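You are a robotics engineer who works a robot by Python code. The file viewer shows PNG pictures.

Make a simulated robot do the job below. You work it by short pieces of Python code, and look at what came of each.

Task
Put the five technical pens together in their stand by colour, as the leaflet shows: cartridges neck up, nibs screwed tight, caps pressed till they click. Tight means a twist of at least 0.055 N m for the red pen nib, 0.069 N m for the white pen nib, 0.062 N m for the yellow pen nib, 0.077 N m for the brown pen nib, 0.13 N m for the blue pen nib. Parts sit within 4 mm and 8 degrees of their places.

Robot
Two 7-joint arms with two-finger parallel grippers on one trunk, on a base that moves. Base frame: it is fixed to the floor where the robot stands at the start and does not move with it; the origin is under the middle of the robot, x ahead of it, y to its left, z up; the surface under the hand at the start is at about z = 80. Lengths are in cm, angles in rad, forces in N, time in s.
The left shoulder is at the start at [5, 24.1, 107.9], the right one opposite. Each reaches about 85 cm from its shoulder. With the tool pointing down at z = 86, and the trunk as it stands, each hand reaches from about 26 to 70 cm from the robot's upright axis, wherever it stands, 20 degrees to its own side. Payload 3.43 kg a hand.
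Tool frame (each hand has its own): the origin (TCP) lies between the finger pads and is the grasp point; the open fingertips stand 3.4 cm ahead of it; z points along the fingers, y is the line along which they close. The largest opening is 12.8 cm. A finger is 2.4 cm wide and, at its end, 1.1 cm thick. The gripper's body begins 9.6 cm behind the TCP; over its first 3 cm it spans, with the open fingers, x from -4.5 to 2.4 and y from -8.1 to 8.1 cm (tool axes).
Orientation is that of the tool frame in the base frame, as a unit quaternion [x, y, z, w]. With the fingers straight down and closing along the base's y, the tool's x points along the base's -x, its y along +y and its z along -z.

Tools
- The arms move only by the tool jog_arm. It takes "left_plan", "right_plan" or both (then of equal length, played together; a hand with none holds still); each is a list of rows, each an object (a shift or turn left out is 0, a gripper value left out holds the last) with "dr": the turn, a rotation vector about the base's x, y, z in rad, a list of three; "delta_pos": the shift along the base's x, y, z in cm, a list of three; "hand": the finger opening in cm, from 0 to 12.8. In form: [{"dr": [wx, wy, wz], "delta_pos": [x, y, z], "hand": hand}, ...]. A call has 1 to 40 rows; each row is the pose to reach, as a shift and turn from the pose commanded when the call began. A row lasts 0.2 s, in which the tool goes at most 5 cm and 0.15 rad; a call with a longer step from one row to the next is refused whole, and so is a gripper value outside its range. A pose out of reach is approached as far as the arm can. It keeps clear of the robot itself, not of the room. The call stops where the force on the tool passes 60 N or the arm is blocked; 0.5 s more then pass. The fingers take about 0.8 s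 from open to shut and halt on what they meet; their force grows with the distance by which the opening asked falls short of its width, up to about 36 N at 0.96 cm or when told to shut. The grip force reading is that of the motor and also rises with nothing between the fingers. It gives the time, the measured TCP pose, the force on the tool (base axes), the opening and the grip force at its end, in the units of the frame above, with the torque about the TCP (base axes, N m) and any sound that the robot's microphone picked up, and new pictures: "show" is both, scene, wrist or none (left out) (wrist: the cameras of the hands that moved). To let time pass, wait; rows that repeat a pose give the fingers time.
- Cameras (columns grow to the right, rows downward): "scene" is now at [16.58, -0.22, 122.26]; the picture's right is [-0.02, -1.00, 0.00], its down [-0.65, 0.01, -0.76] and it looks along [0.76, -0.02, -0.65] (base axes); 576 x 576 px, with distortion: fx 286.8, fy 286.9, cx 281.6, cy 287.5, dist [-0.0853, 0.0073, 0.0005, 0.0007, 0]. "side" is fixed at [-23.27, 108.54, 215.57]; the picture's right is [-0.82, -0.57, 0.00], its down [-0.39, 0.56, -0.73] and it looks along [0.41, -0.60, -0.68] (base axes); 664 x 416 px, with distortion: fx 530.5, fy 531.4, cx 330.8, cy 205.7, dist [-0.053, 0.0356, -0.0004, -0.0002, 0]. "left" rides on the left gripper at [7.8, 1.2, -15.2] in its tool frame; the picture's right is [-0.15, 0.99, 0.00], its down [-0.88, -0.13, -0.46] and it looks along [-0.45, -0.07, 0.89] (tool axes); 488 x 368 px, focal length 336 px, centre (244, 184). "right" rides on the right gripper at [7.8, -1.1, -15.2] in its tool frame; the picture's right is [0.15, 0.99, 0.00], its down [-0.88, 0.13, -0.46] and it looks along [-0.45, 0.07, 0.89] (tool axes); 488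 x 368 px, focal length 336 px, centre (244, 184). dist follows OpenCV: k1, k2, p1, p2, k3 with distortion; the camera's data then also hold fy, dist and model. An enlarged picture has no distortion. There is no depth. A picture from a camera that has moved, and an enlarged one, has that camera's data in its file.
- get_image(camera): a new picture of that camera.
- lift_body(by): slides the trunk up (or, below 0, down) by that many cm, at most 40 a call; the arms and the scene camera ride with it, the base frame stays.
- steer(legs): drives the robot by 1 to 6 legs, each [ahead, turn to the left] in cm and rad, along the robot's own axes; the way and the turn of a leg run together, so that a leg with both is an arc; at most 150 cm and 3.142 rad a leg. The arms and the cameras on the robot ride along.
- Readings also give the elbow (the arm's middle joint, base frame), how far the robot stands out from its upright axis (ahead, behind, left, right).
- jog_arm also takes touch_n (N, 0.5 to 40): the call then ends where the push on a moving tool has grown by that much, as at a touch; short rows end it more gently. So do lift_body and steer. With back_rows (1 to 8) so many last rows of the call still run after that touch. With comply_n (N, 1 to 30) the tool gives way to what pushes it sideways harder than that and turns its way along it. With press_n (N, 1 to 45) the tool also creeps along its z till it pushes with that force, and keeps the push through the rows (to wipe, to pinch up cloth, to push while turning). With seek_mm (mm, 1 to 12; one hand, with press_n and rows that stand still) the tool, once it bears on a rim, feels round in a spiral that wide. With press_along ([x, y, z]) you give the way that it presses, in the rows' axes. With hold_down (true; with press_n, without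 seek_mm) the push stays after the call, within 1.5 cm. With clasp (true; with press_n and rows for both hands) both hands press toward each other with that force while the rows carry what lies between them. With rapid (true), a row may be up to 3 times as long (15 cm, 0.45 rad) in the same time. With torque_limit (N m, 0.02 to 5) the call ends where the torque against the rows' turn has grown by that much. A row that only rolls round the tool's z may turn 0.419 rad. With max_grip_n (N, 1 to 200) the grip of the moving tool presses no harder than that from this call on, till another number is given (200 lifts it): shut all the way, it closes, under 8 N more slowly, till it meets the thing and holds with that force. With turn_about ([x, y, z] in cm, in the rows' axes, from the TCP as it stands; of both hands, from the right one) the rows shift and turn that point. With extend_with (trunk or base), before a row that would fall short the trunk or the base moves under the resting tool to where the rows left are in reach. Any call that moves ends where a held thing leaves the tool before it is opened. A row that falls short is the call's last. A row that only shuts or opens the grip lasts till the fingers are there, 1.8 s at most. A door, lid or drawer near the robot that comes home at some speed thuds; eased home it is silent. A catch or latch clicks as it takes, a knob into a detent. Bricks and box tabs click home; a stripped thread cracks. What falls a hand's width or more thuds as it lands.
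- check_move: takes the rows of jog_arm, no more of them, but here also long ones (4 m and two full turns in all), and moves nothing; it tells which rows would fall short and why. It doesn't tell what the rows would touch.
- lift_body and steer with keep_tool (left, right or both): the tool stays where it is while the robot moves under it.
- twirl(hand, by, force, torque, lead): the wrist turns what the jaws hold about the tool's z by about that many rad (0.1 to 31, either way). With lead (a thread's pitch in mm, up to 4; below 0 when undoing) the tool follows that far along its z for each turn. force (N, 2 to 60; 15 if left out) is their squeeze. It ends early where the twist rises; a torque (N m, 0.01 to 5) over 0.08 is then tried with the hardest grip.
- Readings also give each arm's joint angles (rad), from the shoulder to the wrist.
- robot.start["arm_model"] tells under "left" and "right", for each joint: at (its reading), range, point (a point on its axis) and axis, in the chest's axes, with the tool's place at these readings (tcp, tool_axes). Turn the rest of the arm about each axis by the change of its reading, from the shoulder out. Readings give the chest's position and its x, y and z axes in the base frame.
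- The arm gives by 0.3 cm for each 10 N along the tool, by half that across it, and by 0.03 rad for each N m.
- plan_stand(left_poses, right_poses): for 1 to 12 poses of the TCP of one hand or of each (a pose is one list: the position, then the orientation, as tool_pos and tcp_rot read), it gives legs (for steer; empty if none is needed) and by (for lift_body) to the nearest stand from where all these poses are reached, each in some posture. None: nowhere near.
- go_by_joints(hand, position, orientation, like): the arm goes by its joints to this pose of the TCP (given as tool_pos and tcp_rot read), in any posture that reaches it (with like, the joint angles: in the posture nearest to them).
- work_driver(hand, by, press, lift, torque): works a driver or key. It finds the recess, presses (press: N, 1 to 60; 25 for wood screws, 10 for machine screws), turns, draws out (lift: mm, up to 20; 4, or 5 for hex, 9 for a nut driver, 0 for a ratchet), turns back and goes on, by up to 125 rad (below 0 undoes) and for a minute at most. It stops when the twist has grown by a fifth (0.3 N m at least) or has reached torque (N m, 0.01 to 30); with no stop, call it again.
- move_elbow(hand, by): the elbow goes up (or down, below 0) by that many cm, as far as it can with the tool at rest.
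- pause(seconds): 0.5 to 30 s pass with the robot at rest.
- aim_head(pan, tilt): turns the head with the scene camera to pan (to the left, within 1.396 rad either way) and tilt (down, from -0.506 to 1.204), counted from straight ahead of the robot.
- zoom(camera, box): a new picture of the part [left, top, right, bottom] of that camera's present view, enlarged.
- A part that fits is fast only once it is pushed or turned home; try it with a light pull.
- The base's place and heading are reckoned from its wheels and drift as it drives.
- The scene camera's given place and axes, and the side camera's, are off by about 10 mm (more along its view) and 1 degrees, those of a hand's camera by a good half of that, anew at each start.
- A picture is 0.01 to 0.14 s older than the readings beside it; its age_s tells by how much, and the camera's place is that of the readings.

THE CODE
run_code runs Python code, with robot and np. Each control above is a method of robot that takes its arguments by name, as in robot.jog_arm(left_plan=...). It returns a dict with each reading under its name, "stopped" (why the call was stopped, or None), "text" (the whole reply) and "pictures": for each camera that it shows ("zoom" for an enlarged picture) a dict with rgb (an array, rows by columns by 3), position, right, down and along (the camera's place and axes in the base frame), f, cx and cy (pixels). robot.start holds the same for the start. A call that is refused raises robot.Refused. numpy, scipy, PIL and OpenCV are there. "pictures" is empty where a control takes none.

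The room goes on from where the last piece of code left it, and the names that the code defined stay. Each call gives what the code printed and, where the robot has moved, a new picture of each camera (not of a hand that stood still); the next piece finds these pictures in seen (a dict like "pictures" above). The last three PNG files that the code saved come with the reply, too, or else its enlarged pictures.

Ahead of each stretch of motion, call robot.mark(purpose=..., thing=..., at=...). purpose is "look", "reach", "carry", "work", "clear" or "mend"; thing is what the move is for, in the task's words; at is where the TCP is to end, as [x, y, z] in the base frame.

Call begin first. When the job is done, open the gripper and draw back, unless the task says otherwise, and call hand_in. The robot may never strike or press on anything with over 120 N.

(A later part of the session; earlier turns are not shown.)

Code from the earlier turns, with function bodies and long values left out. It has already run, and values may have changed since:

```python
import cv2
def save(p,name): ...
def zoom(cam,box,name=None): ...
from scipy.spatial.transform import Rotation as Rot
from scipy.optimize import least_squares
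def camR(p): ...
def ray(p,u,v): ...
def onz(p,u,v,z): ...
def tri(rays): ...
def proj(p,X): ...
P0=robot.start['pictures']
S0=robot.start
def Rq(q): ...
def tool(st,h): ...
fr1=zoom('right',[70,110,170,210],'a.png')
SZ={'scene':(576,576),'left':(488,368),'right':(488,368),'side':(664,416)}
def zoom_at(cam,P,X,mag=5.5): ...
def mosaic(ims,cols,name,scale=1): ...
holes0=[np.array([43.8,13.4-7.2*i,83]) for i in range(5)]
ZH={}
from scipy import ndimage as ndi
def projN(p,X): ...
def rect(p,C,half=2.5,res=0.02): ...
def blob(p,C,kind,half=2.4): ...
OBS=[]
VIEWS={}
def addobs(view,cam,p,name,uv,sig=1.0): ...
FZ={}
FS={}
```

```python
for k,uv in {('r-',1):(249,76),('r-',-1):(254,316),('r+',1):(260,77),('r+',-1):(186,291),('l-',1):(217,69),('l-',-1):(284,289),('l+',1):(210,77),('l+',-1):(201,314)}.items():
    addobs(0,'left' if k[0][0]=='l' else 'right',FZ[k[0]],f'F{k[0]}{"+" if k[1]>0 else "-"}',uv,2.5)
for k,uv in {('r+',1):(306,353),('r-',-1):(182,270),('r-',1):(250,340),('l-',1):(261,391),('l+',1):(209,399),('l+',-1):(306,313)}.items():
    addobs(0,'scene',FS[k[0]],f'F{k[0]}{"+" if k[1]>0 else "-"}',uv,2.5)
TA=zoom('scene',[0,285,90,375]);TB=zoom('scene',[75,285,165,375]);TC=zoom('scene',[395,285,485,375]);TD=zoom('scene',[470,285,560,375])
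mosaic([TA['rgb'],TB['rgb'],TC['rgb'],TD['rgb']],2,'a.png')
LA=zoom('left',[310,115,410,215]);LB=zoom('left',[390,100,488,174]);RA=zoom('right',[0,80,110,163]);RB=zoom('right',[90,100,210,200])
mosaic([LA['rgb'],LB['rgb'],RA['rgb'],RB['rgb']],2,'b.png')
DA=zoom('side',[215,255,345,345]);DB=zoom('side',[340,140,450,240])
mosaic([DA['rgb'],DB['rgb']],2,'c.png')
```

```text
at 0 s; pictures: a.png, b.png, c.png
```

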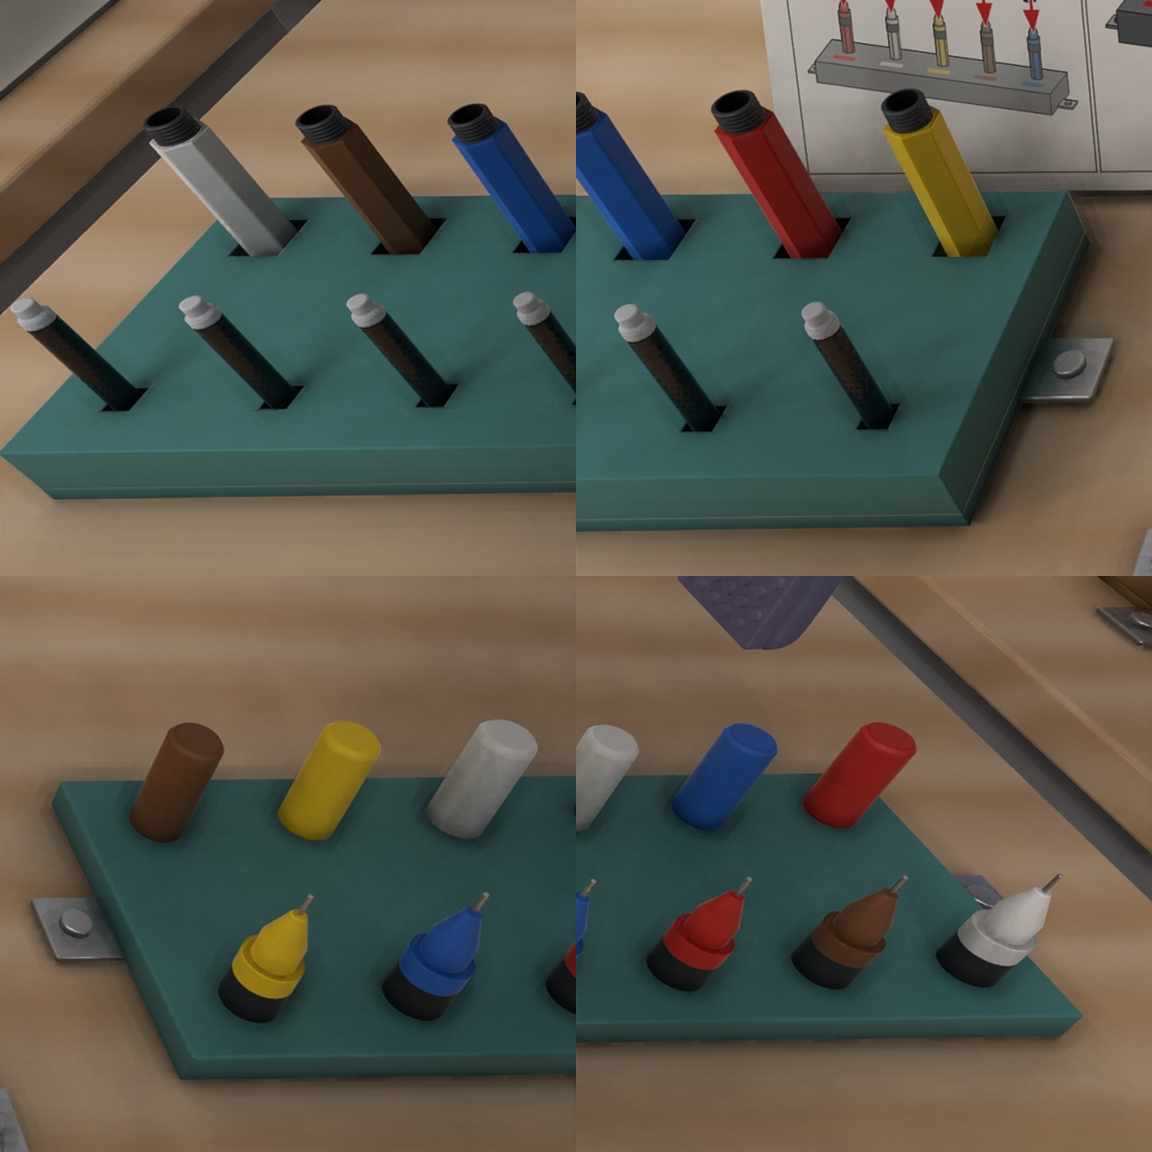

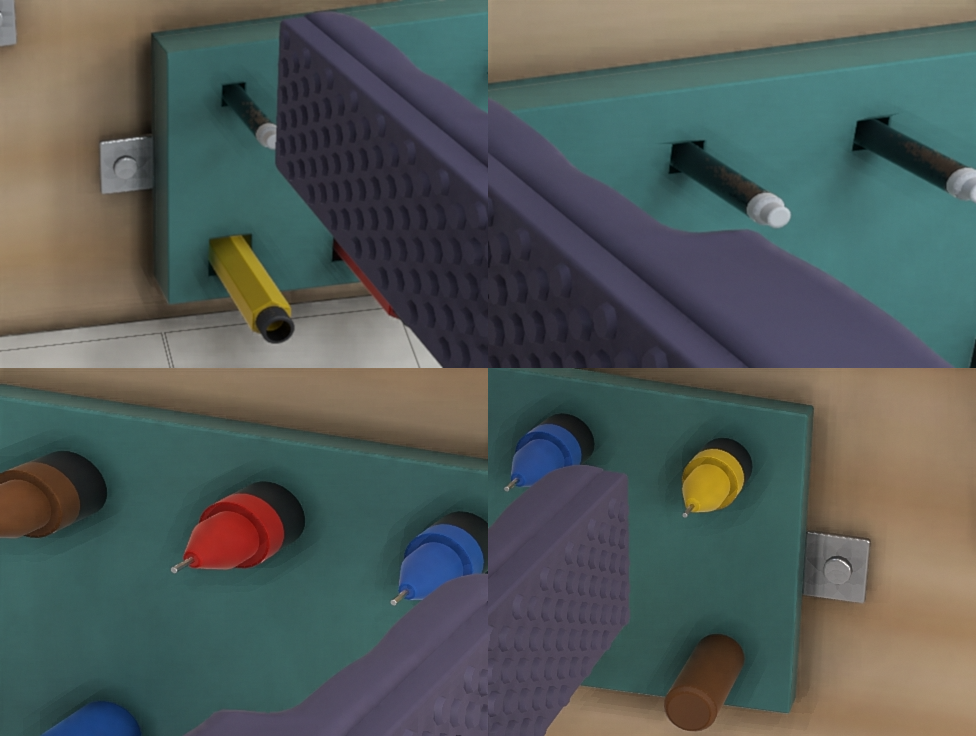

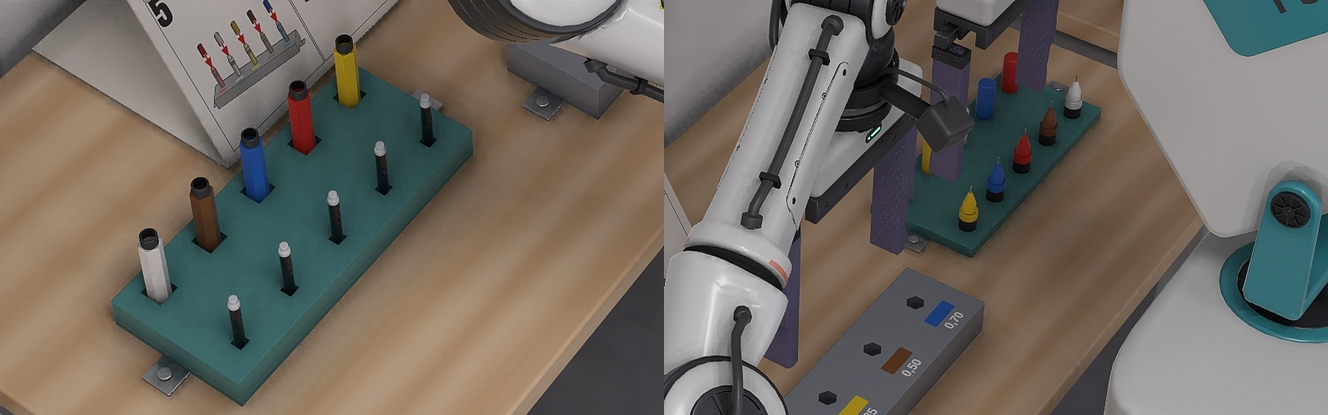

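```python
def addmany(view,cam,p,d,sig=1.5):
    for k,uv in d.items(): addobs(view,cam,p,k,uv,sig)
addmany(0,'scene',TA,dict(B4=(165,117),B3=(318,117),B2=(469,115),C4=(24,304),C3=(192,302),C2=(358,300),TLfo=(0,455),TLfob=(54,499)))
addmany(0,'scene',TB,dict(B1=(158,102),B0=(327,101),C1=(51,311),C0=(239,309),TLfi=(364,476),TLbi=(492,192),TLfib=(393,525),SL=(494,362)))
addmany(0,'scene',TC,dict(K0=(197,165),K1=(353,164),K2=(509,162),N0=(310,321),N1=(486,319),TRbi=(62,207),TRfi=(192,482),SR=(76,346)))
addmany(0,'scene',TD,dict(K3=(174,165),K4=(312,164),N2=(173,304),N3=(329,302),N4=(484,300),TRfo=(506,440)))
addmany(0,'left',LA,dict(B0=(277,328),TLfi=(162,50),TLbi=(170,303),TLfib=(151,33),SL=(125,168)))
addmany(0,'left',LB,dict(C2=(291,216)))
addmany(0,'right',RA,dict(N2=(174,202),N1=(394,235)))
addmany(0,'right',RB,dict(N0=(198,147),K0=(202,341),TRfi=(323,42),TRbi=(302,344),SR=(349,203)))
addmany(0,'side',DA,dict(B0=(344,40),B1=(297,86),B2=(249,133),B3=(200,183),B4=(148,234),C0=(425,96),C1=(380,144),C2=(333,194),C3=(284,245),C4=(233,298),TLfi=(472,131),TLfo=(241,384),TLfob=(243,405)))
addmany(0,'side',DB,dict(H4=(251,302),H3=(208,349),H2=(163,397),L4=(275,313),L3=(233,360),TRfo=(437,109)))
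TOOLS={0:{h:tool(S0,h) for h in ['left','right']}}
def BA(verbose=True):
    names=sorted({o['name'] for o in OBS if o['name'][0]!='F'})
    cams=['scene','side','left','right']
    vk=[k for k in VIEWS if k[1] in('left','right')]
    X0=[]
    for n in names:
        rs=[]
        for o in OBS:
            if o['name']==n:
                V=VIEWS[o['view'],o['cam']];d=V['R']@np.r_[o['xy'],1];rs.append((V['pos'],d/np.linalg.norm(d)))
        X0.append(tri(rs)[0] if len(rs)>1 else rs[0][0]+rs[0][1]*(85-rs[0][0][2])/rs[0][1][2])
    X0=np.array(X0); ix={n:i for i,n in enumerate(names)}
    def unpack(x):
        return x[:24].reshape(4,6),x[24:27],x[27:27+6*len(vk)].reshape(-1,6),x[27+6*len(vk):].reshape(-1,3)
    def res(x,det=False):
        ce,fg,ve,X=unpack(x);r=[];cp={}
        for k,V in VIEWS.items():
            e=ce[cams.index(k[1])]
            pos=V['pos']+V['R']@e[:3];R=V['R']@Rot.from_rotvec(e[3:]).as_matrix()
            if k in vk:
                w=ve[vk.index(k)];t=TOOLS[k[0]][k[1]][0];Q=Rot.from_rotvec(w[3:]).as_matrix()
                pos=t+w[:3]+Q@(pos-t);R=Q@R
            cp[k]=(pos,R)
        for o in OBS:
            n=o['name'];pos,R=cp[o['view'],o['cam']]
            if n[0]=='F':
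                h='left' if n[1]=='l' else 'right';t,Rt=TOOLS[o['view']][h];w=ve[vk.index((o['view'],h))]
                # tool pose that goes with the hand camera's reading
                V=VIEWS[o['view'],h];Rt=V['R']@MR[h].T;tt=V['pos']-Rt@MP[h];Q=Rot.from_rotvec(w[3:]).as_matrix()
                Y=t+w[:3]+Q@(tt-t+Rt@[(1 if n[3]=='+' else -1)*fg[2],(1 if n[2]=='+' else -1)*(o.get('w',12.8)/2+fg[0]),fg[1]])
            else: Y=X[ix[n]]
            c=R.T@(Y-pos);r+=list((c[:2]/c[2]-o['xy'])/o['sig'])
        no=len(r)
        for j,c in enumerate(cams):
            s=1 if j<2 else .55
            r+=list(ce[j,:3]/(s*np.array([.7,.7,1.2])))+list(ce[j,3:]/(s*0.012))
        r+=[fg[0]/.3,(fg[1]-3.4)/.1,(fg[2]-1.2)/.05]
        r+=list((ve[:,:3]/0.08).ravel())+list((ve[:,3:]/0.003).ravel())
        for g,sg in [('B',.03),('C',.03),('N',.03),('K',.03),('H',.01),('L',.01)]:
            ii=[ix[g+str(i)] for i in range(5) if g+str(i) in ix]
            for a in ii[1:]: r.append((X[a,2]-X[ii[0],2])/sg)
        if det: return np.array(r[:no]).reshape(-1,2),cp
        return np.array(r)
    x0=np.r_[np.zeros(24),0,3.4,1.2,np.zeros(6*len(vk)),X0.ravel()]
    s=least_squares(res,x0,loss='soft_l1',f_scale=2.0,x_scale='jac')
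    ce,fg,ve,X=unpack(s.x);rr,cp=res(s.x,True)
    sd=np.sqrt(np.diag(np.linalg.pinv(s.jac.T@s.jac)));_,_,_,sX=unpack(sd)
    global CE,PT,CP,VE,FG
    CE={c:ce[j] for j,c in enumerate(cams)};PT={n:X[i] for n,i in ix.items()};CP=cp;VE=dict(zip(vk,ve));FG=fg
    if verbose:
        for c in cams: print(c,CE[c][:3],np.degrees(CE[c][3:]))
        print('finger',fg,'rms',np.sqrt((rr**2).mean()))
        for k in vk: print(k,VE[k][:3],np.degrees(VE[k][3:]))
        for n in names: print(n,PT[n],sX[ix[n]])
        for o,q in zip(OBS,rr):
            if np.abs(q).max()>2.5: print('out',o['view'],o['cam'],o['name'],q)
MP={'left':np.array([7.8,1.2,-15.2]),'right':np.array([7.8,-1.1,-15.2])}
MR={h:tool(S0,h)[1].T@camR(P0[h]) for h in MP}
BA()
```

```text
scene [ 0.182 -0.547 -0.016] [-0.165  0.375 -0.181]
side [-0.373 -0.357  0.1  ] [ 0.426 -0.203  0.196]
left [-0.613  0.145  0.983] [ 0.032  0.17  -0.384]
right [ 0.125 -0.525  1.018] [-0.249  0.442 -0.248]
finger [0.119 3.371 1.183] rms 0.30001632124187727
(0, 'left') [-0.023  0.028 -0.063] [0.015 0.03  0.044]
(0, 'right') [ 0.013 -0.025  0.053] [ 0.08  -0.059 -0.02 ]
B0 [53.348 26.248 88.555] [0.168 0.141 0.19 ]
B1 [53.419 31.264 88.554] [0.18  0.165 0.191]
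B2 [53.42  36.244 88.553] [0.187 0.185 0.191]
B3 [53.41  41.229 88.551] [0.192 0.205 0.191]
B4 [53.469 46.28  88.56 ] [0.198 0.226 0.192]
C0 [46.376 26.278 87.379] [0.158 0.143 0.183]
C1 [46.394 31.322 87.381] [0.164 0.163 0.184]
C2 [46.427 36.373 87.378] [0.161 0.18  0.184]
C3 [46.44  41.324 87.378] [0.176 0.203 0.184]
C4 [46.464 46.341 87.38 ] [0.182 0.224 0.185]
H0 [43.797 12.837 83.335] [0.131 0.09  0.164]
H1 [43.757  5.803 83.335] [0.126 0.075 0.164]
H2 [43.716 -1.236 83.335] [0.122 0.067 0.164]
H3 [43.682 -8.271 83.335] [0.121 0.07  0.164]
H4 [ 43.636 -15.313  83.335] [0.121 0.082 0.164]
K0 [ 53.073 -28.931  85.039] [0.194 0.156 0.246]
K1 [ 53.017 -33.927  85.039] [0.223 0.212 0.248]
K2 [ 53.01  -38.962  85.039] [0.225 0.239 0.248]
K3 [ 52.929 -43.876  85.039] [0.23  0.269 0.248]
K4 [ 52.884 -48.879  85.039] [0.234 0.298 0.248]
L0 [41.346 12.834 83.354] [0.129 0.089 0.161]
L1 [41.304  5.794 83.354] [0.124 0.074 0.162]
L2 [41.261 -1.244 83.354] [0.12  0.067 0.161]
L3 [41.226 -8.281 83.354] [0.119 0.069 0.161]
L4 [ 41.183 -15.327  83.354] [0.119 0.081 0.161]
N0 [ 46.11  -28.907  85.888] [0.145 0.142 0.204]
N1 [ 46.098 -33.957  85.888] [0.148 0.167 0.204]
N2 [ 46.058 -38.996  85.885] [0.154 0.199 0.206]
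N3 [ 46.017 -44.017  85.888] [0.174 0.231 0.206]
N4 [ 45.997 -49.054  85.888] [0.179 0.256 0.206]
SL [49.946 22.62  80.309] [0.212 0.156 0.283]
SR [ 49.642 -25.22   80.364] [0.181 0.135 0.252]
TLbi [55.562 23.931 82.21 ] [0.244 0.17  0.294]
TLfi [44.281 23.772 82.508] [0.162 0.137 0.21 ]
TLfib [44.413 23.916 79.845] [0.188 0.157 0.268]
TLfo [44.365 48.741 82.592] [0.194 0.239 0.211]
TLfob [44.388 48.776 80.087] [0.201 0.241 0.221]
TRbi [ 54.977 -26.442  81.117] [0.216 0.15  0.275]
TRfi [ 43.877 -26.221  81.382] [0.154 0.134 0.231]
TRfo [ 43.816 -51.151  81.343] [0.864 1.654 1.355]
at 0 s; pictures: none, as the robot has not moved
```

```python
def cal(p,cam):
    q=dict(p);R=camR(p);e=CE[cam]
    q['position']=np.array(p['position'],float)+R@e[:3];R=R@Rot.from_rotvec(e[3:]).as_matrix()
    q['right'],q['down'],q['along']=R[:,0],R[:,1],R[:,2];return q
a=zoom('scene',[252,195,307,245]);b=zoom('scene',[105,265,160,310]);c=zoom('scene',[155,255,230,305]);d=zoom('scene',[205,170,255,240])
mosaic([a['rgb'],b['rgb'],c['rgb'],d['rgb']],2,'a.png')
a=zoom('scene',[110,290,150,330]);b=zoom('scene',[98,325,138,365]);c=zoom('scene',[420,328,460,368]);d=zoom('scene',[408,298,448,338])
ZP=[a,b,c,d]
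mosaic([a['rgb'],b['rgb'],c['rgb'],d['rgb']],2,'b.png')
sc_=cal(P0['scene'],'scene');sd_=cal(P0['side'],'side')
print('leaflet top left',tri([ray(sc_,93,162),ray(sd_,211,212)]))
print('leaflet top right',tri([ray(sc_,311,157),ray(sd_,298,146)]))
print('leaflet bottom right',onz(sc_,310,314,80))
```

```text
leaflet top left (array([ 72.792,  34.196, 106.688]), [0.15991657634835174, 0.15991657634835185])
leaflet top right (array([ 71.44 ,  -7.233, 106.782]), [0.1072791028872964, 0.1072791028873195])
leaflet bottom right [57.528 -7.563 80.   ]
at 0 s; pictures: a.png, b.png
```

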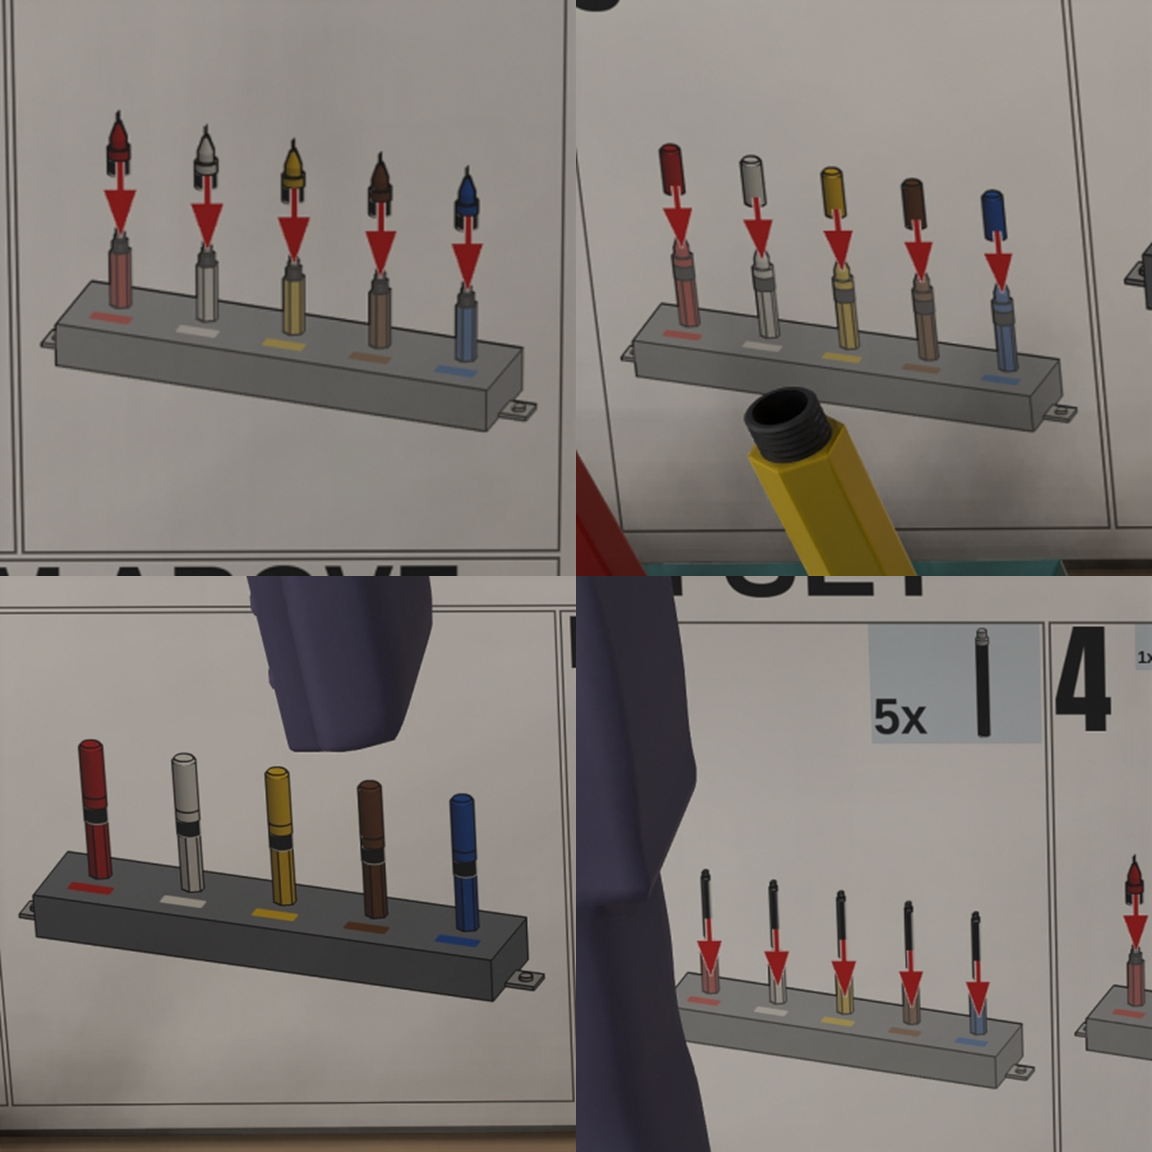

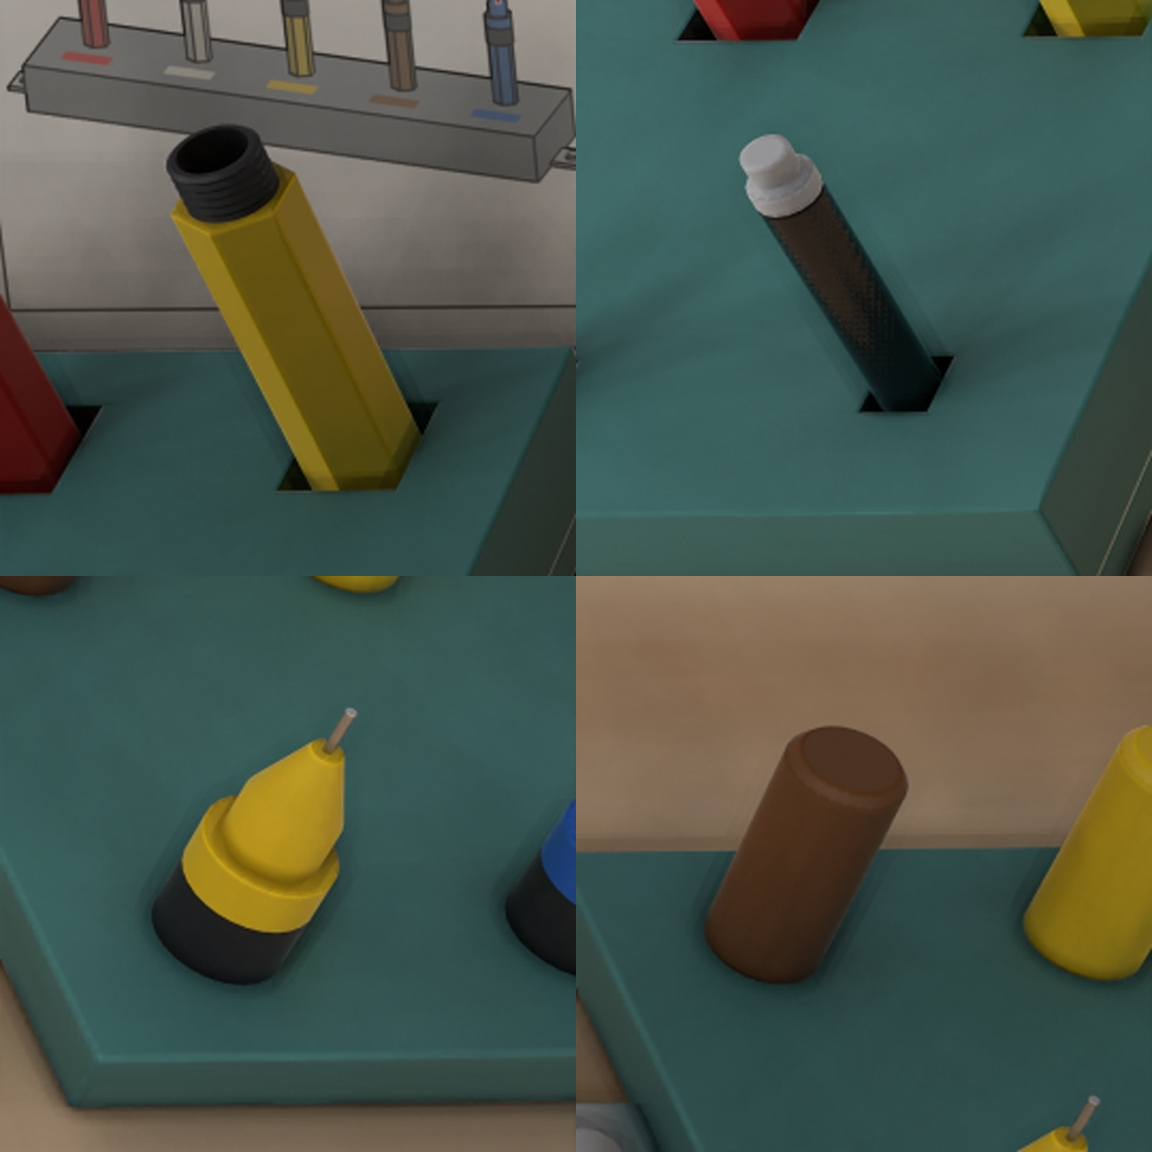

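```python
def rad_z(p,axis_xy,uv):
    # silhouette point: closest approach of the ray to a vertical axis -> (radius, z)
    o,d=ray(p,*uv);a=np.array(axis_xy[:2])-o[:2];t=a@d[:2]/(d[:2]@d[:2]);X=o+d*t
    return round(float(np.linalg.norm(X[:2]-axis_xy[:2])),3),round(float(X[2]),2)
def z_on_cyl(p,axis_xy,r,uv):
    o,d=ray(p,*uv);a=o[:2]-np.array(axis_xy[:2]);A=d[:2]@d[:2];B=a@d[:2];C=a@a-r*r
    t=(-B-np.sqrt(B*B-A*C))/A;return round(float(o[2]+d[2]*t),2)
a,b,c,d=[cal(q,'scene') for q in ZP]
print('thread',[rad_z(a,PT['B0'],u) for u in [(167,170),(259,137),(189,208),(279,176)]], 'inner',[rad_z(a,PT['B0'],u) for u in [(178,168),(248,140)]])
print('shoulder z',z_on_cyl(a,PT['B0'],.57,(238,219)))
for uv in [(171,213),(208,237),(268,210),(292,170)]:
    X=onz(a,*uv,87.8)-PT['B0'];print(X,np.hypot(*X[:2]),np.degrees(np.arctan2(X[1],X[0])))
print('pocket',[onz(a,*u,82.5) for u in [(276,490),(396,489),(439,402)]])
print('cart',[rad_z(b,PT['C0'],u) for u in [(164,162),(211,143),(173,196),(243,172),(190,219),(248,190),(300,393),(360,365)]],z_on_cyl(b,PT['C0'],.38,(212,215)))
print('pocket',[onz(b,*u,82.5) for u in [(283,411),(351,411),(378,356)]])
print('nib',[rad_z(c,PT['N0'],u) for u in [(154,325),(275,395),(184,278),(305,345),(207,229),(338,296),(226,246),(340,262),(248,205),(344,240),(313,167),(344,180)]])
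print('nib z',z_on_cyl(c,PT['N0'],.8,(210,398)),z_on_cyl(c,PT['N0'],.8,(240,347)),z_on_cyl(c,PT['N0'],.8,(262,313)))
print('cap',[rad_z(d,PT['K0'],u) for u in [(131,344),(240,394),(211,169),(330,218)]],z_on_cyl(d,PT['K0'],.75,(178,400)))
```

```text
thread [(0.602, 88.59), (0.582, 88.53), (0.576, 87.84), (0.593, 87.78)] inner [(0.473, 88.55), (0.444, 88.55)]
shoulder z 87.78
[-0.397  0.701 -0.755] 0.8059083840164207 119.53113726301324
[-0.88   0.005 -0.755] 0.8800267281643201 179.70274238946405
[-0.363 -0.611 -0.755] 0.71032716900041 -120.69064235071363
[ 0.437 -0.636 -0.755] 0.7717599393229558 -55.538214488614074
pocket [array([52.542, 27.205, 82.5  ]), array([52.527, 25.453, 82.5  ]), array([54.254, 25.429, 82.5  ])]
cart [(0.321, 87.44), (0.212, 87.36), (0.433, 86.87), (0.343, 86.68), (0.411, 86.39), (0.287, 86.36), (0.415, 82.71), (0.335, 82.62)] 86.57
pocket [array([45.963, 26.831, 82.5  ]), array([45.944, 25.929, 82.5  ]), array([46.83 , 25.924, 82.5  ])]
nib [(0.822, 81.07), (0.861, 81.04), (0.799, 82.17), (0.841, 82.18), (0.859, 83.22), (0.857, 83.29), (0.562, 83.1), (0.666, 83.86), (0.588, 83.97), (0.57, 84.24), (0.17, 85.14), (0.208, 85.19)]
nib z 81.13 82.29 83.06
cap [(0.82, 81.11), (0.837, 81.09), (0.865, 84.95), (0.829, 84.97)] 81.11
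at 0 s; pictures: none, as the robot has not moved
```

```python
RD=np.diag([-1.,1,-1])
CMD={h:np.array(S0[h+'_tool_pos'],float) for h in MP}
LOG=[]
def curve(pts,rad=3.0):
    pts=[np.array(p,float) for p in pts];out=[pts[0]]
    for i in range(1,len(pts)-1):
        a,b,c=pts[i-1:i+2];r=rad[i-1] if hasattr(rad,'__len__') else rad
        la,lc=np.linalg.norm(a-b),np.linalg.norm(c-b)
        ra=min(r,la*(1 if i==1 else .5));rc=min(r,lc*(1 if i==len(pts)-2 else .5))
        p0=b+(a-b)/la*ra;p2=b+(c-b)/lc*rc
        for t in np.linspace(0,1,25): out.append((1-t)**2*p0+2*t*(1-t)*b+t*t*p2)
    out.append(pts[-1]);out=np.array(out)
    s=np.r_[0,np.cumsum(np.linalg.norm(np.diff(out,axis=0),axis=1))]
    return out,s
def prof(n,a=0.3):
    t=np.linspace(0,1,2001);v=np.minimum(1,np.minimum(t,1-t)/a);v=v*v*(3-2*v)*.85+.15*v;s=np.cumsum(v);s=(s-s[0])/(s[-1]-s[0])
    return np.interp(np.arange(1,n+1)/n,t,s)
def rows(h,pts,rad=3.0,step=3.8,n=None,dr=None,hand=None,hw=(0,.7),rw=(0,1)):
    P,s=curve([CMD[h]]+list(pts),rad)
    if n is None: n=max(2,int(np.ceil(s[-1]/step/0.7)))
    u=prof(n);R=[]
    for k in range(n):
        p=np.array([np.interp(u[k]*s[-1],s,P[:,j]) for j in range(3)])
        row={'delta_pos':[round(float(x),4) for x in p-CMD[h]]}
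        if dr is not None: row['dr']=[float(x) for x in np.array(dr)*np.clip((u[k]-rw[0])/(rw[1]-rw[0]),0,1)]
        if hand is not None:
            w=np.clip(((k+1)/n-hw[0])/(hw[1]-hw[0]),0,1);row['hand']=float(hand[0]+(hand[1]-hand[0])*w)
        R.append(row)
    return R
def brief(r,hs):
    for h in hs:
        print(h,'t',r['time'],'pos',r[h+'_tool_pos'],'cmd',CMD[h],'q',r[h+'_tcp_rot'],'F',r[h+'_wrist_force'],'M',r[h+'_moment'],'w',r[h+'_gripper_width'],r[h+'_gripper_force'])
    if r['stopped']: print('STOPPED',r['stopped'])
    ex={k:v for k,v in r.items() if k not in S0 and k not in('pictures',)}
    if ex: print(ex)
def jog(left=None,right=None,**kw):
    global LAST
    a={}
    if left is not None: a['left_plan']=left
    if right is not None: a['right_plan']=right
    r=robot.jog_arm(**a,**kw);hs=[]
    for h,pl in(('left',left),('right',right)):
        if pl is None: continue
        hs.append(h)
        if r['stopped'] or 'press_n' in kw or 'comply_n' in kw: CMD[h]=np.array(r[h+'_tool_pos'],float)
        else: CMD[h]=CMD[h]+np.array(pl[-1].get('delta_pos',[0,0,0]))
    LAST=r;LOG.append((r,{h:CMD[h].copy() for h in CMD}));brief(r,hs);return r
def chk(h,pts):
    print(robot.check_move(**{h+'_plan':[{'delta_pos':list(map(float,np.array(p)-CMD[h]))} for p in pts]})['text'])
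chk('left',[[53.35,26.25,95],[53.35,26.25,88],[53.4,46.3,98],[53.4,46.3,88],[46.4,46.3,89],[43.6,-5,98],[43.7,-1.2,88]])
chk('right',[[46,-39,96],[46,-49,85],[53,-49,85],[46,-29,85],[43.6,-15.3,92],[43.7,-1.2,98]])
```

```text
every row is in reach
right hand would fall short: row 3 (row 3: joint 7 at its end (1 is at the shoulder); short by 1.9 cm and 0.0 rad; another posture of the arm reaches the last pose; with extend_with the robot looks for a place from which the rows are in reach)
at 0 s; pictures: scene, side
```

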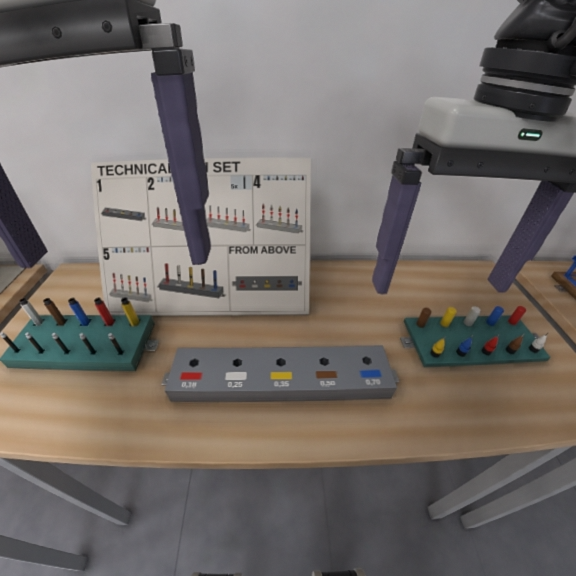

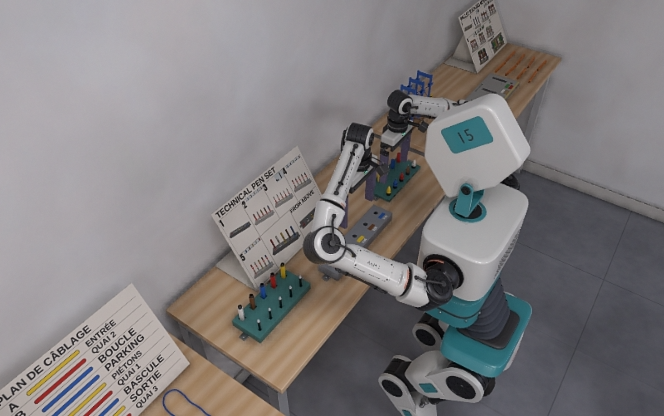

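```python
chk('left',[[53.4,36.25,88],[53.4,36.25,98],[43.6,-15.3,98],[43.6,-15.3,88]])
robot.mark(purpose='reach',thing='yellow pen barrel',at=[53.35,26.25,88.4])
jog(left=rows('left',[[53.35,26.25,101],[53.35,26.25,94]],rad=6,n=13,hand=(12.8,3.2)),
    right=rows('right',[[46.05,-39,97]],n=13,hand=(12.8,3.4)))
for h in MP:
    p=robot.get_image(camera=h)['pictures'][h];t,R=tool(LAST,h);print(h,R.T@(p['position']-t),p['position']-R@MP[h])
    print(LAST[h+'_joint angles'])
print(LAST['chest position'])
```

```text
left hand would fall short: row 3, 4 (row 3: the arm would meet the other arm; short by 6.5 cm and 0.0 rad; no clear posture reaches the last pose from here; it does with the base 10.0 cm ahead and 0.0 to the left; it does with the tool turned by [-0.192, 0.192, 0.0] rad about the base axes; with extend_with the robot looks for a place from which the rows are in reach)
left t 3.2 pos [53.38, 26.14, 93.93] cmd [53.35 26.25 94.  ] q [0.001, 1.0, 0.001, 0.002] F [-0.2, -0.2, 0.5] M [0.01, 0.02, -0.03] w 3.23 0.0
right t 3.2 pos [45.95, -38.9, 96.8] cmd [ 46.05 -39.    97.  ] q [-0.001, 1.0, 0.001, -0.001] F [0.4, 0.2, 0.0] M [-0.02, -0.02, -0.02] w 3.48 0.1
{"left joints allow a turn about the tool's z of": [3.665, -2.443], "right joints allow a turn about the tool's z of": [5.585, -0.349]}
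left [  7.581   1.176 -15.398] [53.598 26.115 94.129]
[1.93, 0.71, -1.827, 1.398, 1.838, -1.602, 0.653]
right [  7.783  -1.154 -15.377] [ 45.967 -38.954  96.977]
[1.897, 1.115, -1.606, 1.599, -1.415, 1.822, -2.642]
[-0.09, -0.05, 107.85]
at 3 s; pictures: scene, right, left, side
```

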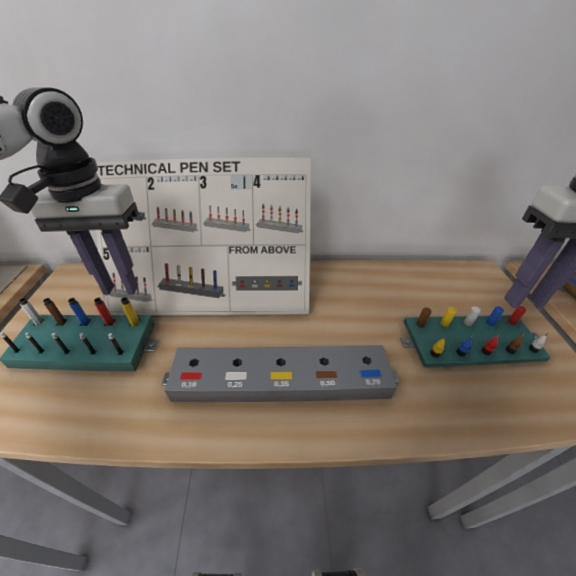

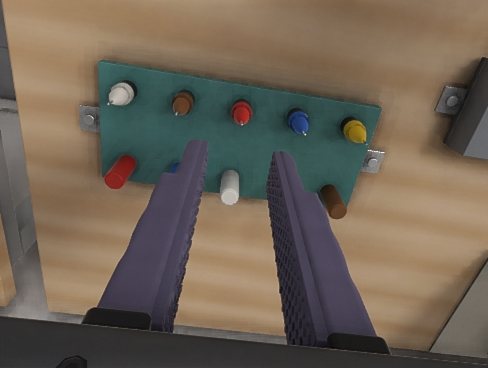

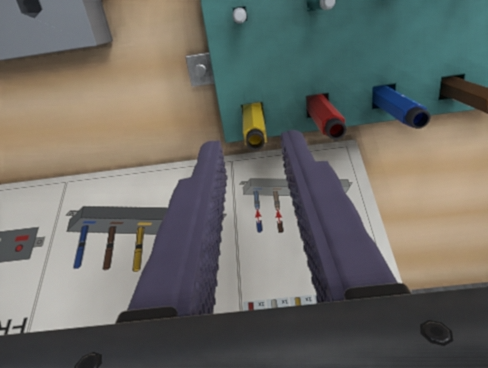

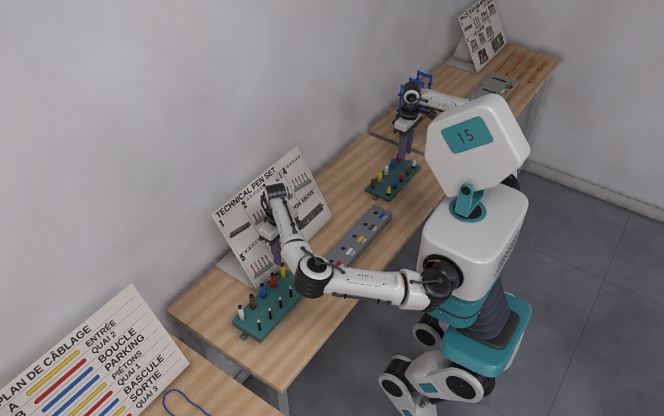

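```python
TOOLS[1]={h:tool(LAST,h) for h in MP}
P1={h:seen[h] for h in MP}
def z6(cam,u,v,mag=6):
    W,H=SZ[cam];w,h=W/mag/2,H/mag/2
    u=min(max(u,w),W-w);v=min(max(v,h),H-h)
    return zoom(cam,[float(u-w),float(v-h),float(u+w),float(v+h)])
A=[z6('left',255,135,4),z6('left',365,105,4),z6('left',220,45,4),z6('left',300,30,4),z6('left',50,40,4),z6('left',430,100,4)]
mosaic([q['rgb'] for q in A],3,'a.png')
B=[z6('right',130,95,4),z6('right',240,125,4),z6('right',335,135,4),z6('right',125,170,4),z6('right',240,175,4),z6('right',335,190,4)]
mosaic([q['rgb'] for q in B],3,'b.png')
Cc=[z6('scene',120,290),z6('scene',525,295)]
mosaic([q['rgb'] for q in Cc],2,'c.png')
```

```text
at 3 s; pictures: a.png, b.png, c.png
```

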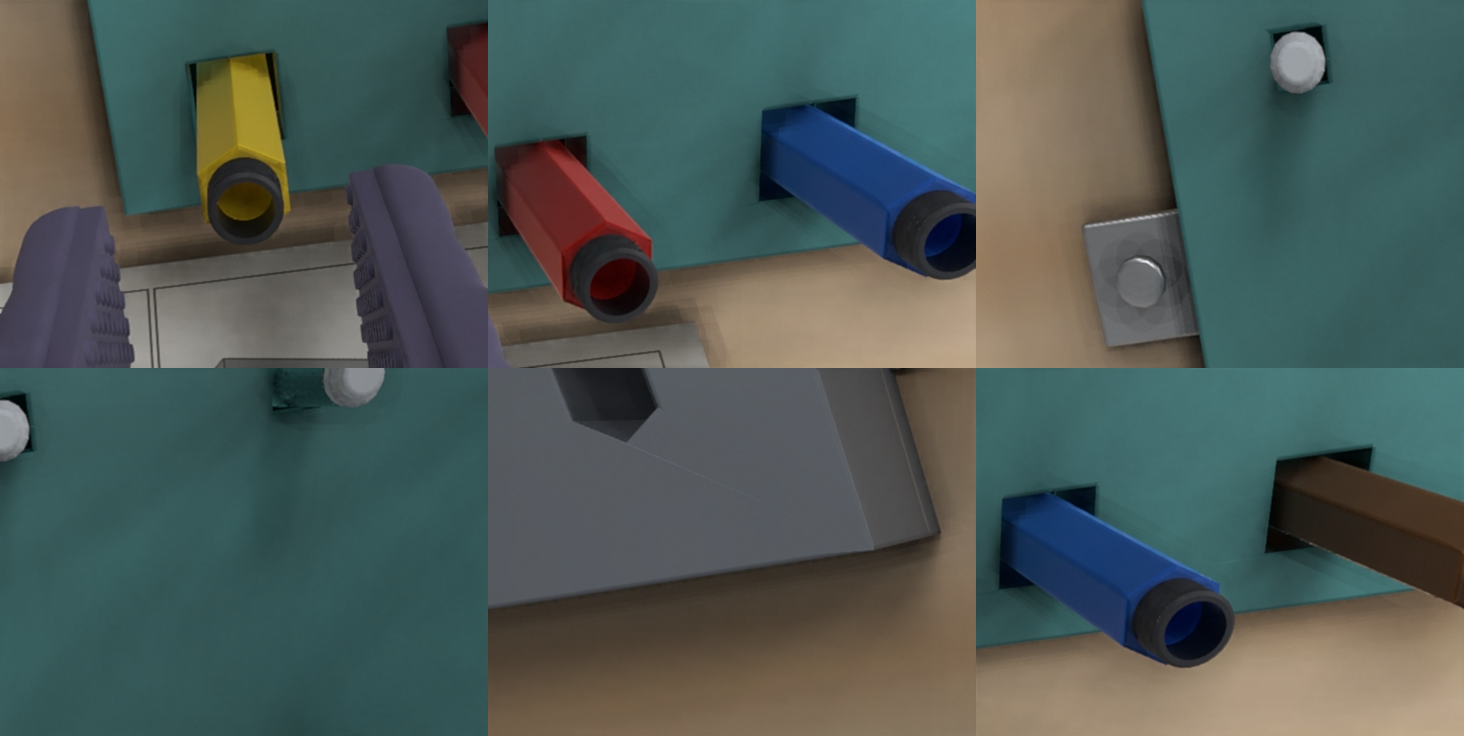

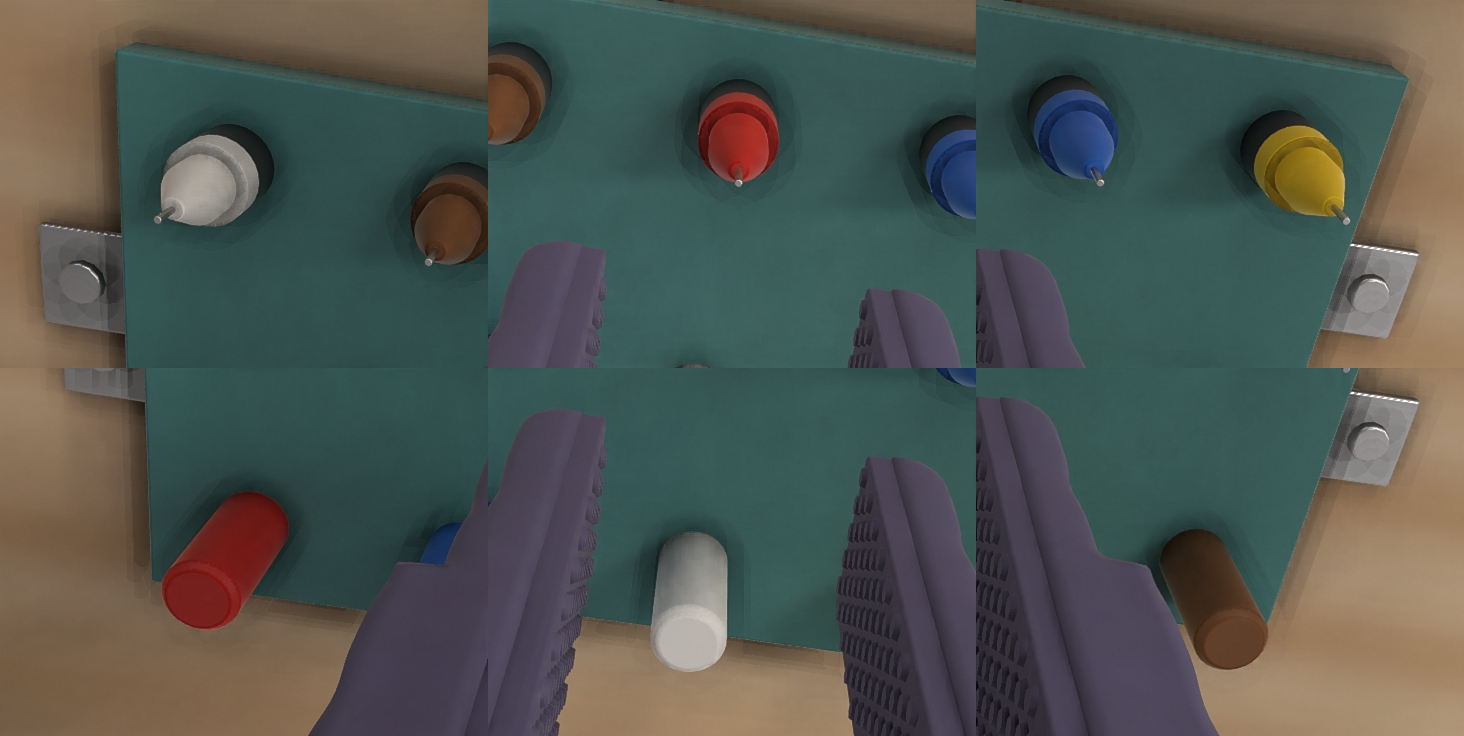

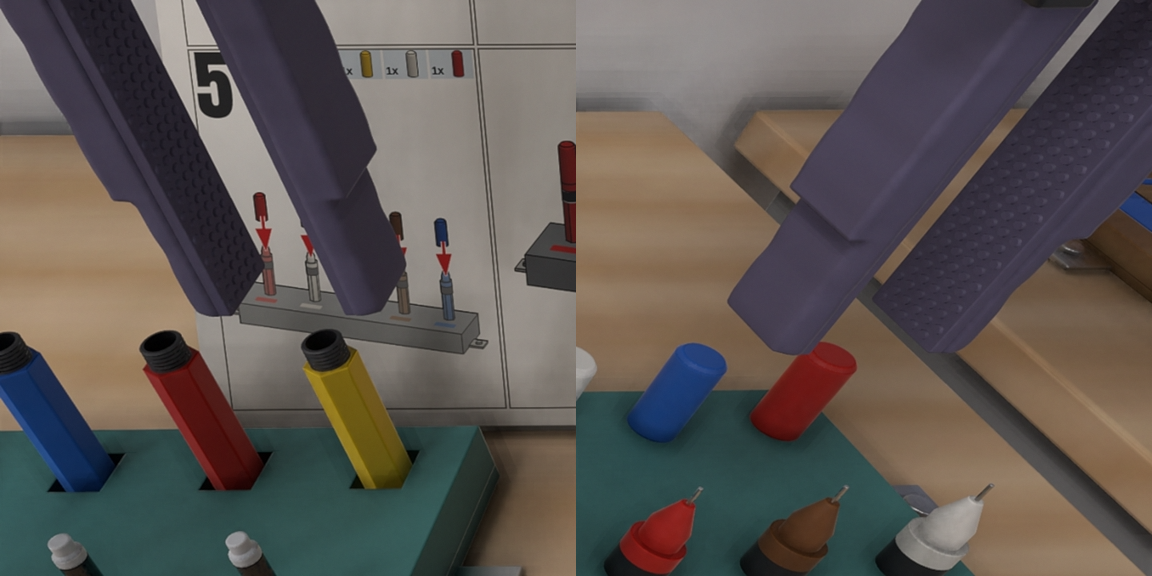

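```python
addmany(1,'left',A[0],dict(B0=(246,207.5),TLbi=(126,214)))
addmany(1,'left',A[1],dict(B1=(130,284)))
addmany(1,'left',A[2],dict(C0=(322,60),SL=(164,282)))
addmany(1,'left',A[5],dict(B2=(221,259)))
addmany(1,'right',B[0],dict(N4=(157,219),N3=(429,262),TRfo=(118,49)))
addmany(1,'right',B[1],dict(N2=(250,183)))
addmany(1,'right',B[2],dict(N1=(124,183),N0=(370,220),TRfi=(431,77),SR=(395,294)))
addmany(1,'right',B[3],dict(K4=(200,229)))
addmany(1,'right',B[4],dict(K2=(200,274)))
addmany(1,'right',B[5],dict(K0=(256,272)))
def addF(view,cam,p,d,w):
    for k,uv in d.items():
        addobs(view,cam,p,'F'+k,uv,2.0);OBS[-1]['w']=w
addF(1,'left',A[0],{'l-+':(105,207),'l++':(347,173)},3.2)
addF(1,'right',B[1],{'r-+':(118,250),'r++':(381,288)},3.4)
addF(1,'scene',Cc[0],{'l++':(233,315),'l+-':(264,268),'l-+':(345,314)},3.2)
addF(1,'scene',Cc[1],{'r-+':(352,352),'r--':(297,299),'r++':(233,353)},3.4)
print(Cc[0]['position'],Cc[0]['along'],Cc[0]['right'],P0['scene']['position'],P0['scene']['along'],P0['scene']['right'])
print(proj(cal(Cc[0],'scene'),PT['B0']))
VIEWS[1,'scene']=VIEWS[0,'scene']
for h in MP:
    MR[h]=Rot.from_matrix([TOOLS[v][h][1].T@VIEWS[v,h]['R'] for v in(0,1)]).mean().as_matrix()
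    ms=[(VIEWS[v,h]['R']@MR[h].T).T@(VIEWS[v,h]['pos']-TOOLS[v][h][0]) for v in(0,1)];print(h,ms)
    MP[h]=np.mean(ms,0)
BA()
```

```text
[ 16.58  -0.22 122.23] [ 0.756 -0.017 -0.655] [-0.023 -1.     0.   ] [ 16.58  -0.22 122.26] [ 0.756 -0.017 -0.655] [-0.023 -1.     0.   ]
[321.729 340.855]
left [array([  7.563,   1.1  , -15.349]), array([  7.6  ,   1.17 , -15.389])]
right [array([  7.71 ,  -1.175, -15.25 ]), array([  7.793,  -1.159, -15.371])]
scene [ 0.113 -0.338 -0.013] [-0.093  0.309 -0.223]
side [-0.345 -0.363 -0.025] [ 0.364 -0.214  0.096]
left [-0.59  -0.123  1.076] [-0.025  0.226 -0.437]
right [ 0.12  -0.597  1.161] [-0.265  0.667 -0.207]
finger [0.101 3.356 1.175] rms 0.44177181062720317
(0, 'left') [-0.011  0.031 -0.017] [ 0.029 -0.011  0.045]
(0, 'right') [-0.038  0.014  0.022] [-0.016 -0.049  0.001]
(1, 'left') [ 0.006 -0.006 -0.075] [-0.025  0.01   0.   ]
(1, 'right') [ 0.035 -0.038  0.06 ] [ 0.11  -0.009 -0.015]
B0 [53.251 26.391 88.431] [0.079 0.067 0.137]
B1 [53.271 31.391 88.434] [0.083 0.076 0.138]
B2 [53.288 36.448 88.431] [0.088 0.09  0.139]
B3 [53.28  41.376 88.428] [0.109 0.11  0.139]
B4 [53.332 46.43  88.438] [0.112 0.12  0.139]
C0 [46.226 26.422 87.258] [0.076 0.068 0.133]
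C1 [46.267 31.445 87.26 ] [0.094 0.09  0.135]
C2 [46.284 36.48  87.258] [0.089 0.093 0.135]
C3 [46.302 41.452 87.257] [0.101 0.109 0.135]
C4 [46.32  46.472 87.259] [0.104 0.119 0.135]
H0 [43.666 12.934 83.258] [0.074 0.056 0.123]
H1 [43.635  5.909 83.258] [0.071 0.05  0.123]
H2 [43.601 -1.121 83.257] [0.07  0.047 0.123]
H3 [43.573 -8.148 83.257] [0.07  0.048 0.123]
H4 [ 43.535 -15.175  83.258] [0.071 0.051 0.123]
K0 [ 52.926 -28.718  85.01 ] [0.089 0.069 0.14 ]
K1 [ 52.891 -33.719  85.01 ] [0.117 0.102 0.143]
K2 [ 52.913 -38.736  85.013] [0.095 0.083 0.141]
K3 [ 52.815 -43.642  85.01 ] [0.126 0.129 0.143]
K4 [ 52.834 -48.715  84.999] [0.106 0.109 0.142]
L0 [41.217 12.928 83.272] [0.073 0.056 0.122]
L1 [41.185  5.899 83.273] [0.071 0.05  0.123]
L2 [41.151 -1.133 83.272] [0.069 0.047 0.123]
L3 [41.123 -8.159 83.272] [0.069 0.047 0.123]
L4 [ 41.088 -15.192  83.272] [0.07  0.051 0.123]
N0 [ 45.941 -28.674  85.923] [0.076 0.065 0.129]
N1 [ 45.938 -33.692  85.925] [0.078 0.07  0.13 ]
N2 [ 45.908 -38.704  85.918] [0.08  0.078 0.13 ]
N3 [ 45.87  -43.702  85.924] [0.085 0.086 0.132]
N4 [ 45.843 -48.727  85.921] [0.09  0.1   0.132]
SL [49.731 22.671 80.347] [0.096 0.071 0.16 ]
SR [ 49.399 -24.967  80.504] [0.097 0.069 0.154]
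TLbi [55.242 23.903 82.386] [0.102 0.073 0.166]
TLfi [44.159 23.881 82.393] [0.102 0.087 0.166]
TLfib [44.27  24.002 79.778] [0.137 0.115 0.234]
TLfo [44.222 48.871 82.465] [0.113 0.134 0.158]
TLfob [44.247 48.905 79.958] [0.117 0.137 0.165]
TRbi [ 54.792 -26.223  81.144] [0.153 0.096 0.214]
TRfi [ 43.933 -26.179  81.042] [0.089 0.069 0.149]
TRfo [ 43.813 -51.09   81.165] [0.102 0.127 0.169]
at 3 s; pictures: none, as the robot has not moved
```

```python
tt=TOOLS[1]['left'][0]+VE[1,'left'][:3]
OFF={h:CMD[h]-(TOOLS[1][h][0]+VE[1,h][:3]) for h in MP};print(OFF)
g=np.r_[PT['B0'][:2],88.2]+OFF['left']
robot.mark(purpose='reach',thing='yellow pen barrel',at=list(map(float,g)))
R_=rows('left',[[g[0],g[1],92],g],rad=1.5,n=5)
R_.append(dict(R_[-1],hand=0.0))
r=jog(left=R_,max_grip_n=20)
print(r['text'])
a=z6('left',250,170,3);b=z6('scene',125,305,6);mosaic([a['rgb'],b['rgb']],2,'a.png')
```

```text
{'left': array([-0.036,  0.116,  0.145]), 'right': array([ 0.065, -0.062,  0.14 ])}
left t 6.0 pos [53.28, 26.45, 88.32] cmd [53.216 26.507 88.345] q [0.001, 1.0, 0.001, 0.002] F [0.7, 0.1, 0.5] M [0.04, -0.02, -0.01] w 1.34 21.7
{"left joints allow a turn about the tool's z of": [3.665, -2.269]}
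time: 6.0
left_tool_pos: [53.28, 26.45, 88.32]
left_tcp_rot: [0.001, 1.0, 0.001, 0.002]
left_wrist_force: [0.7, 0.1, 0.5]
left_moment: [0.04, -0.02, -0.01]
left_gripper_width: 1.34
left_gripper_force: 21.7
left_joint angles: [1.852, 0.737, -1.871, 1.449, 1.787, -1.489, 0.667]
left_elbow: [28.32, 43.43, 113.84]
right_tool_pos: [45.94, -38.89, 96.8]
right_tcp_rot: [-0.001, 1.0, 0.001, -0.001]
right_wrist_force: [0.3, -1.0, -0.5]
right_moment: [0.01, -0.04, -0.05]
right_gripper_width: 3.48
right_gripper_force: 0.1
right_joint angles: [1.897, 1.115, -1.606, 1.599, -1.415, 1.824, -2.642]
right_elbow: [19.7, -50.94, 112.89]
left joints allow a turn about the tool's z of: [3.665, -2.269]
trunk travel left (down, up): [-25.0, 15.1]
robot x, y, heading: [0.2, -0.06, -0.002]
stands out: [57.9, 28.0, 50.5, 57.1]
chest position: [-0.02, -0.02, 107.71]
chest axes: [[1.0, 0.0, 0.0], [0.0, 1.0, 0.0], [0.0, 0.0, 1.0]]
head pan, tilt: [-0.023, 0.714]
at 6 s; pictures: scene, left, side, a.png
```

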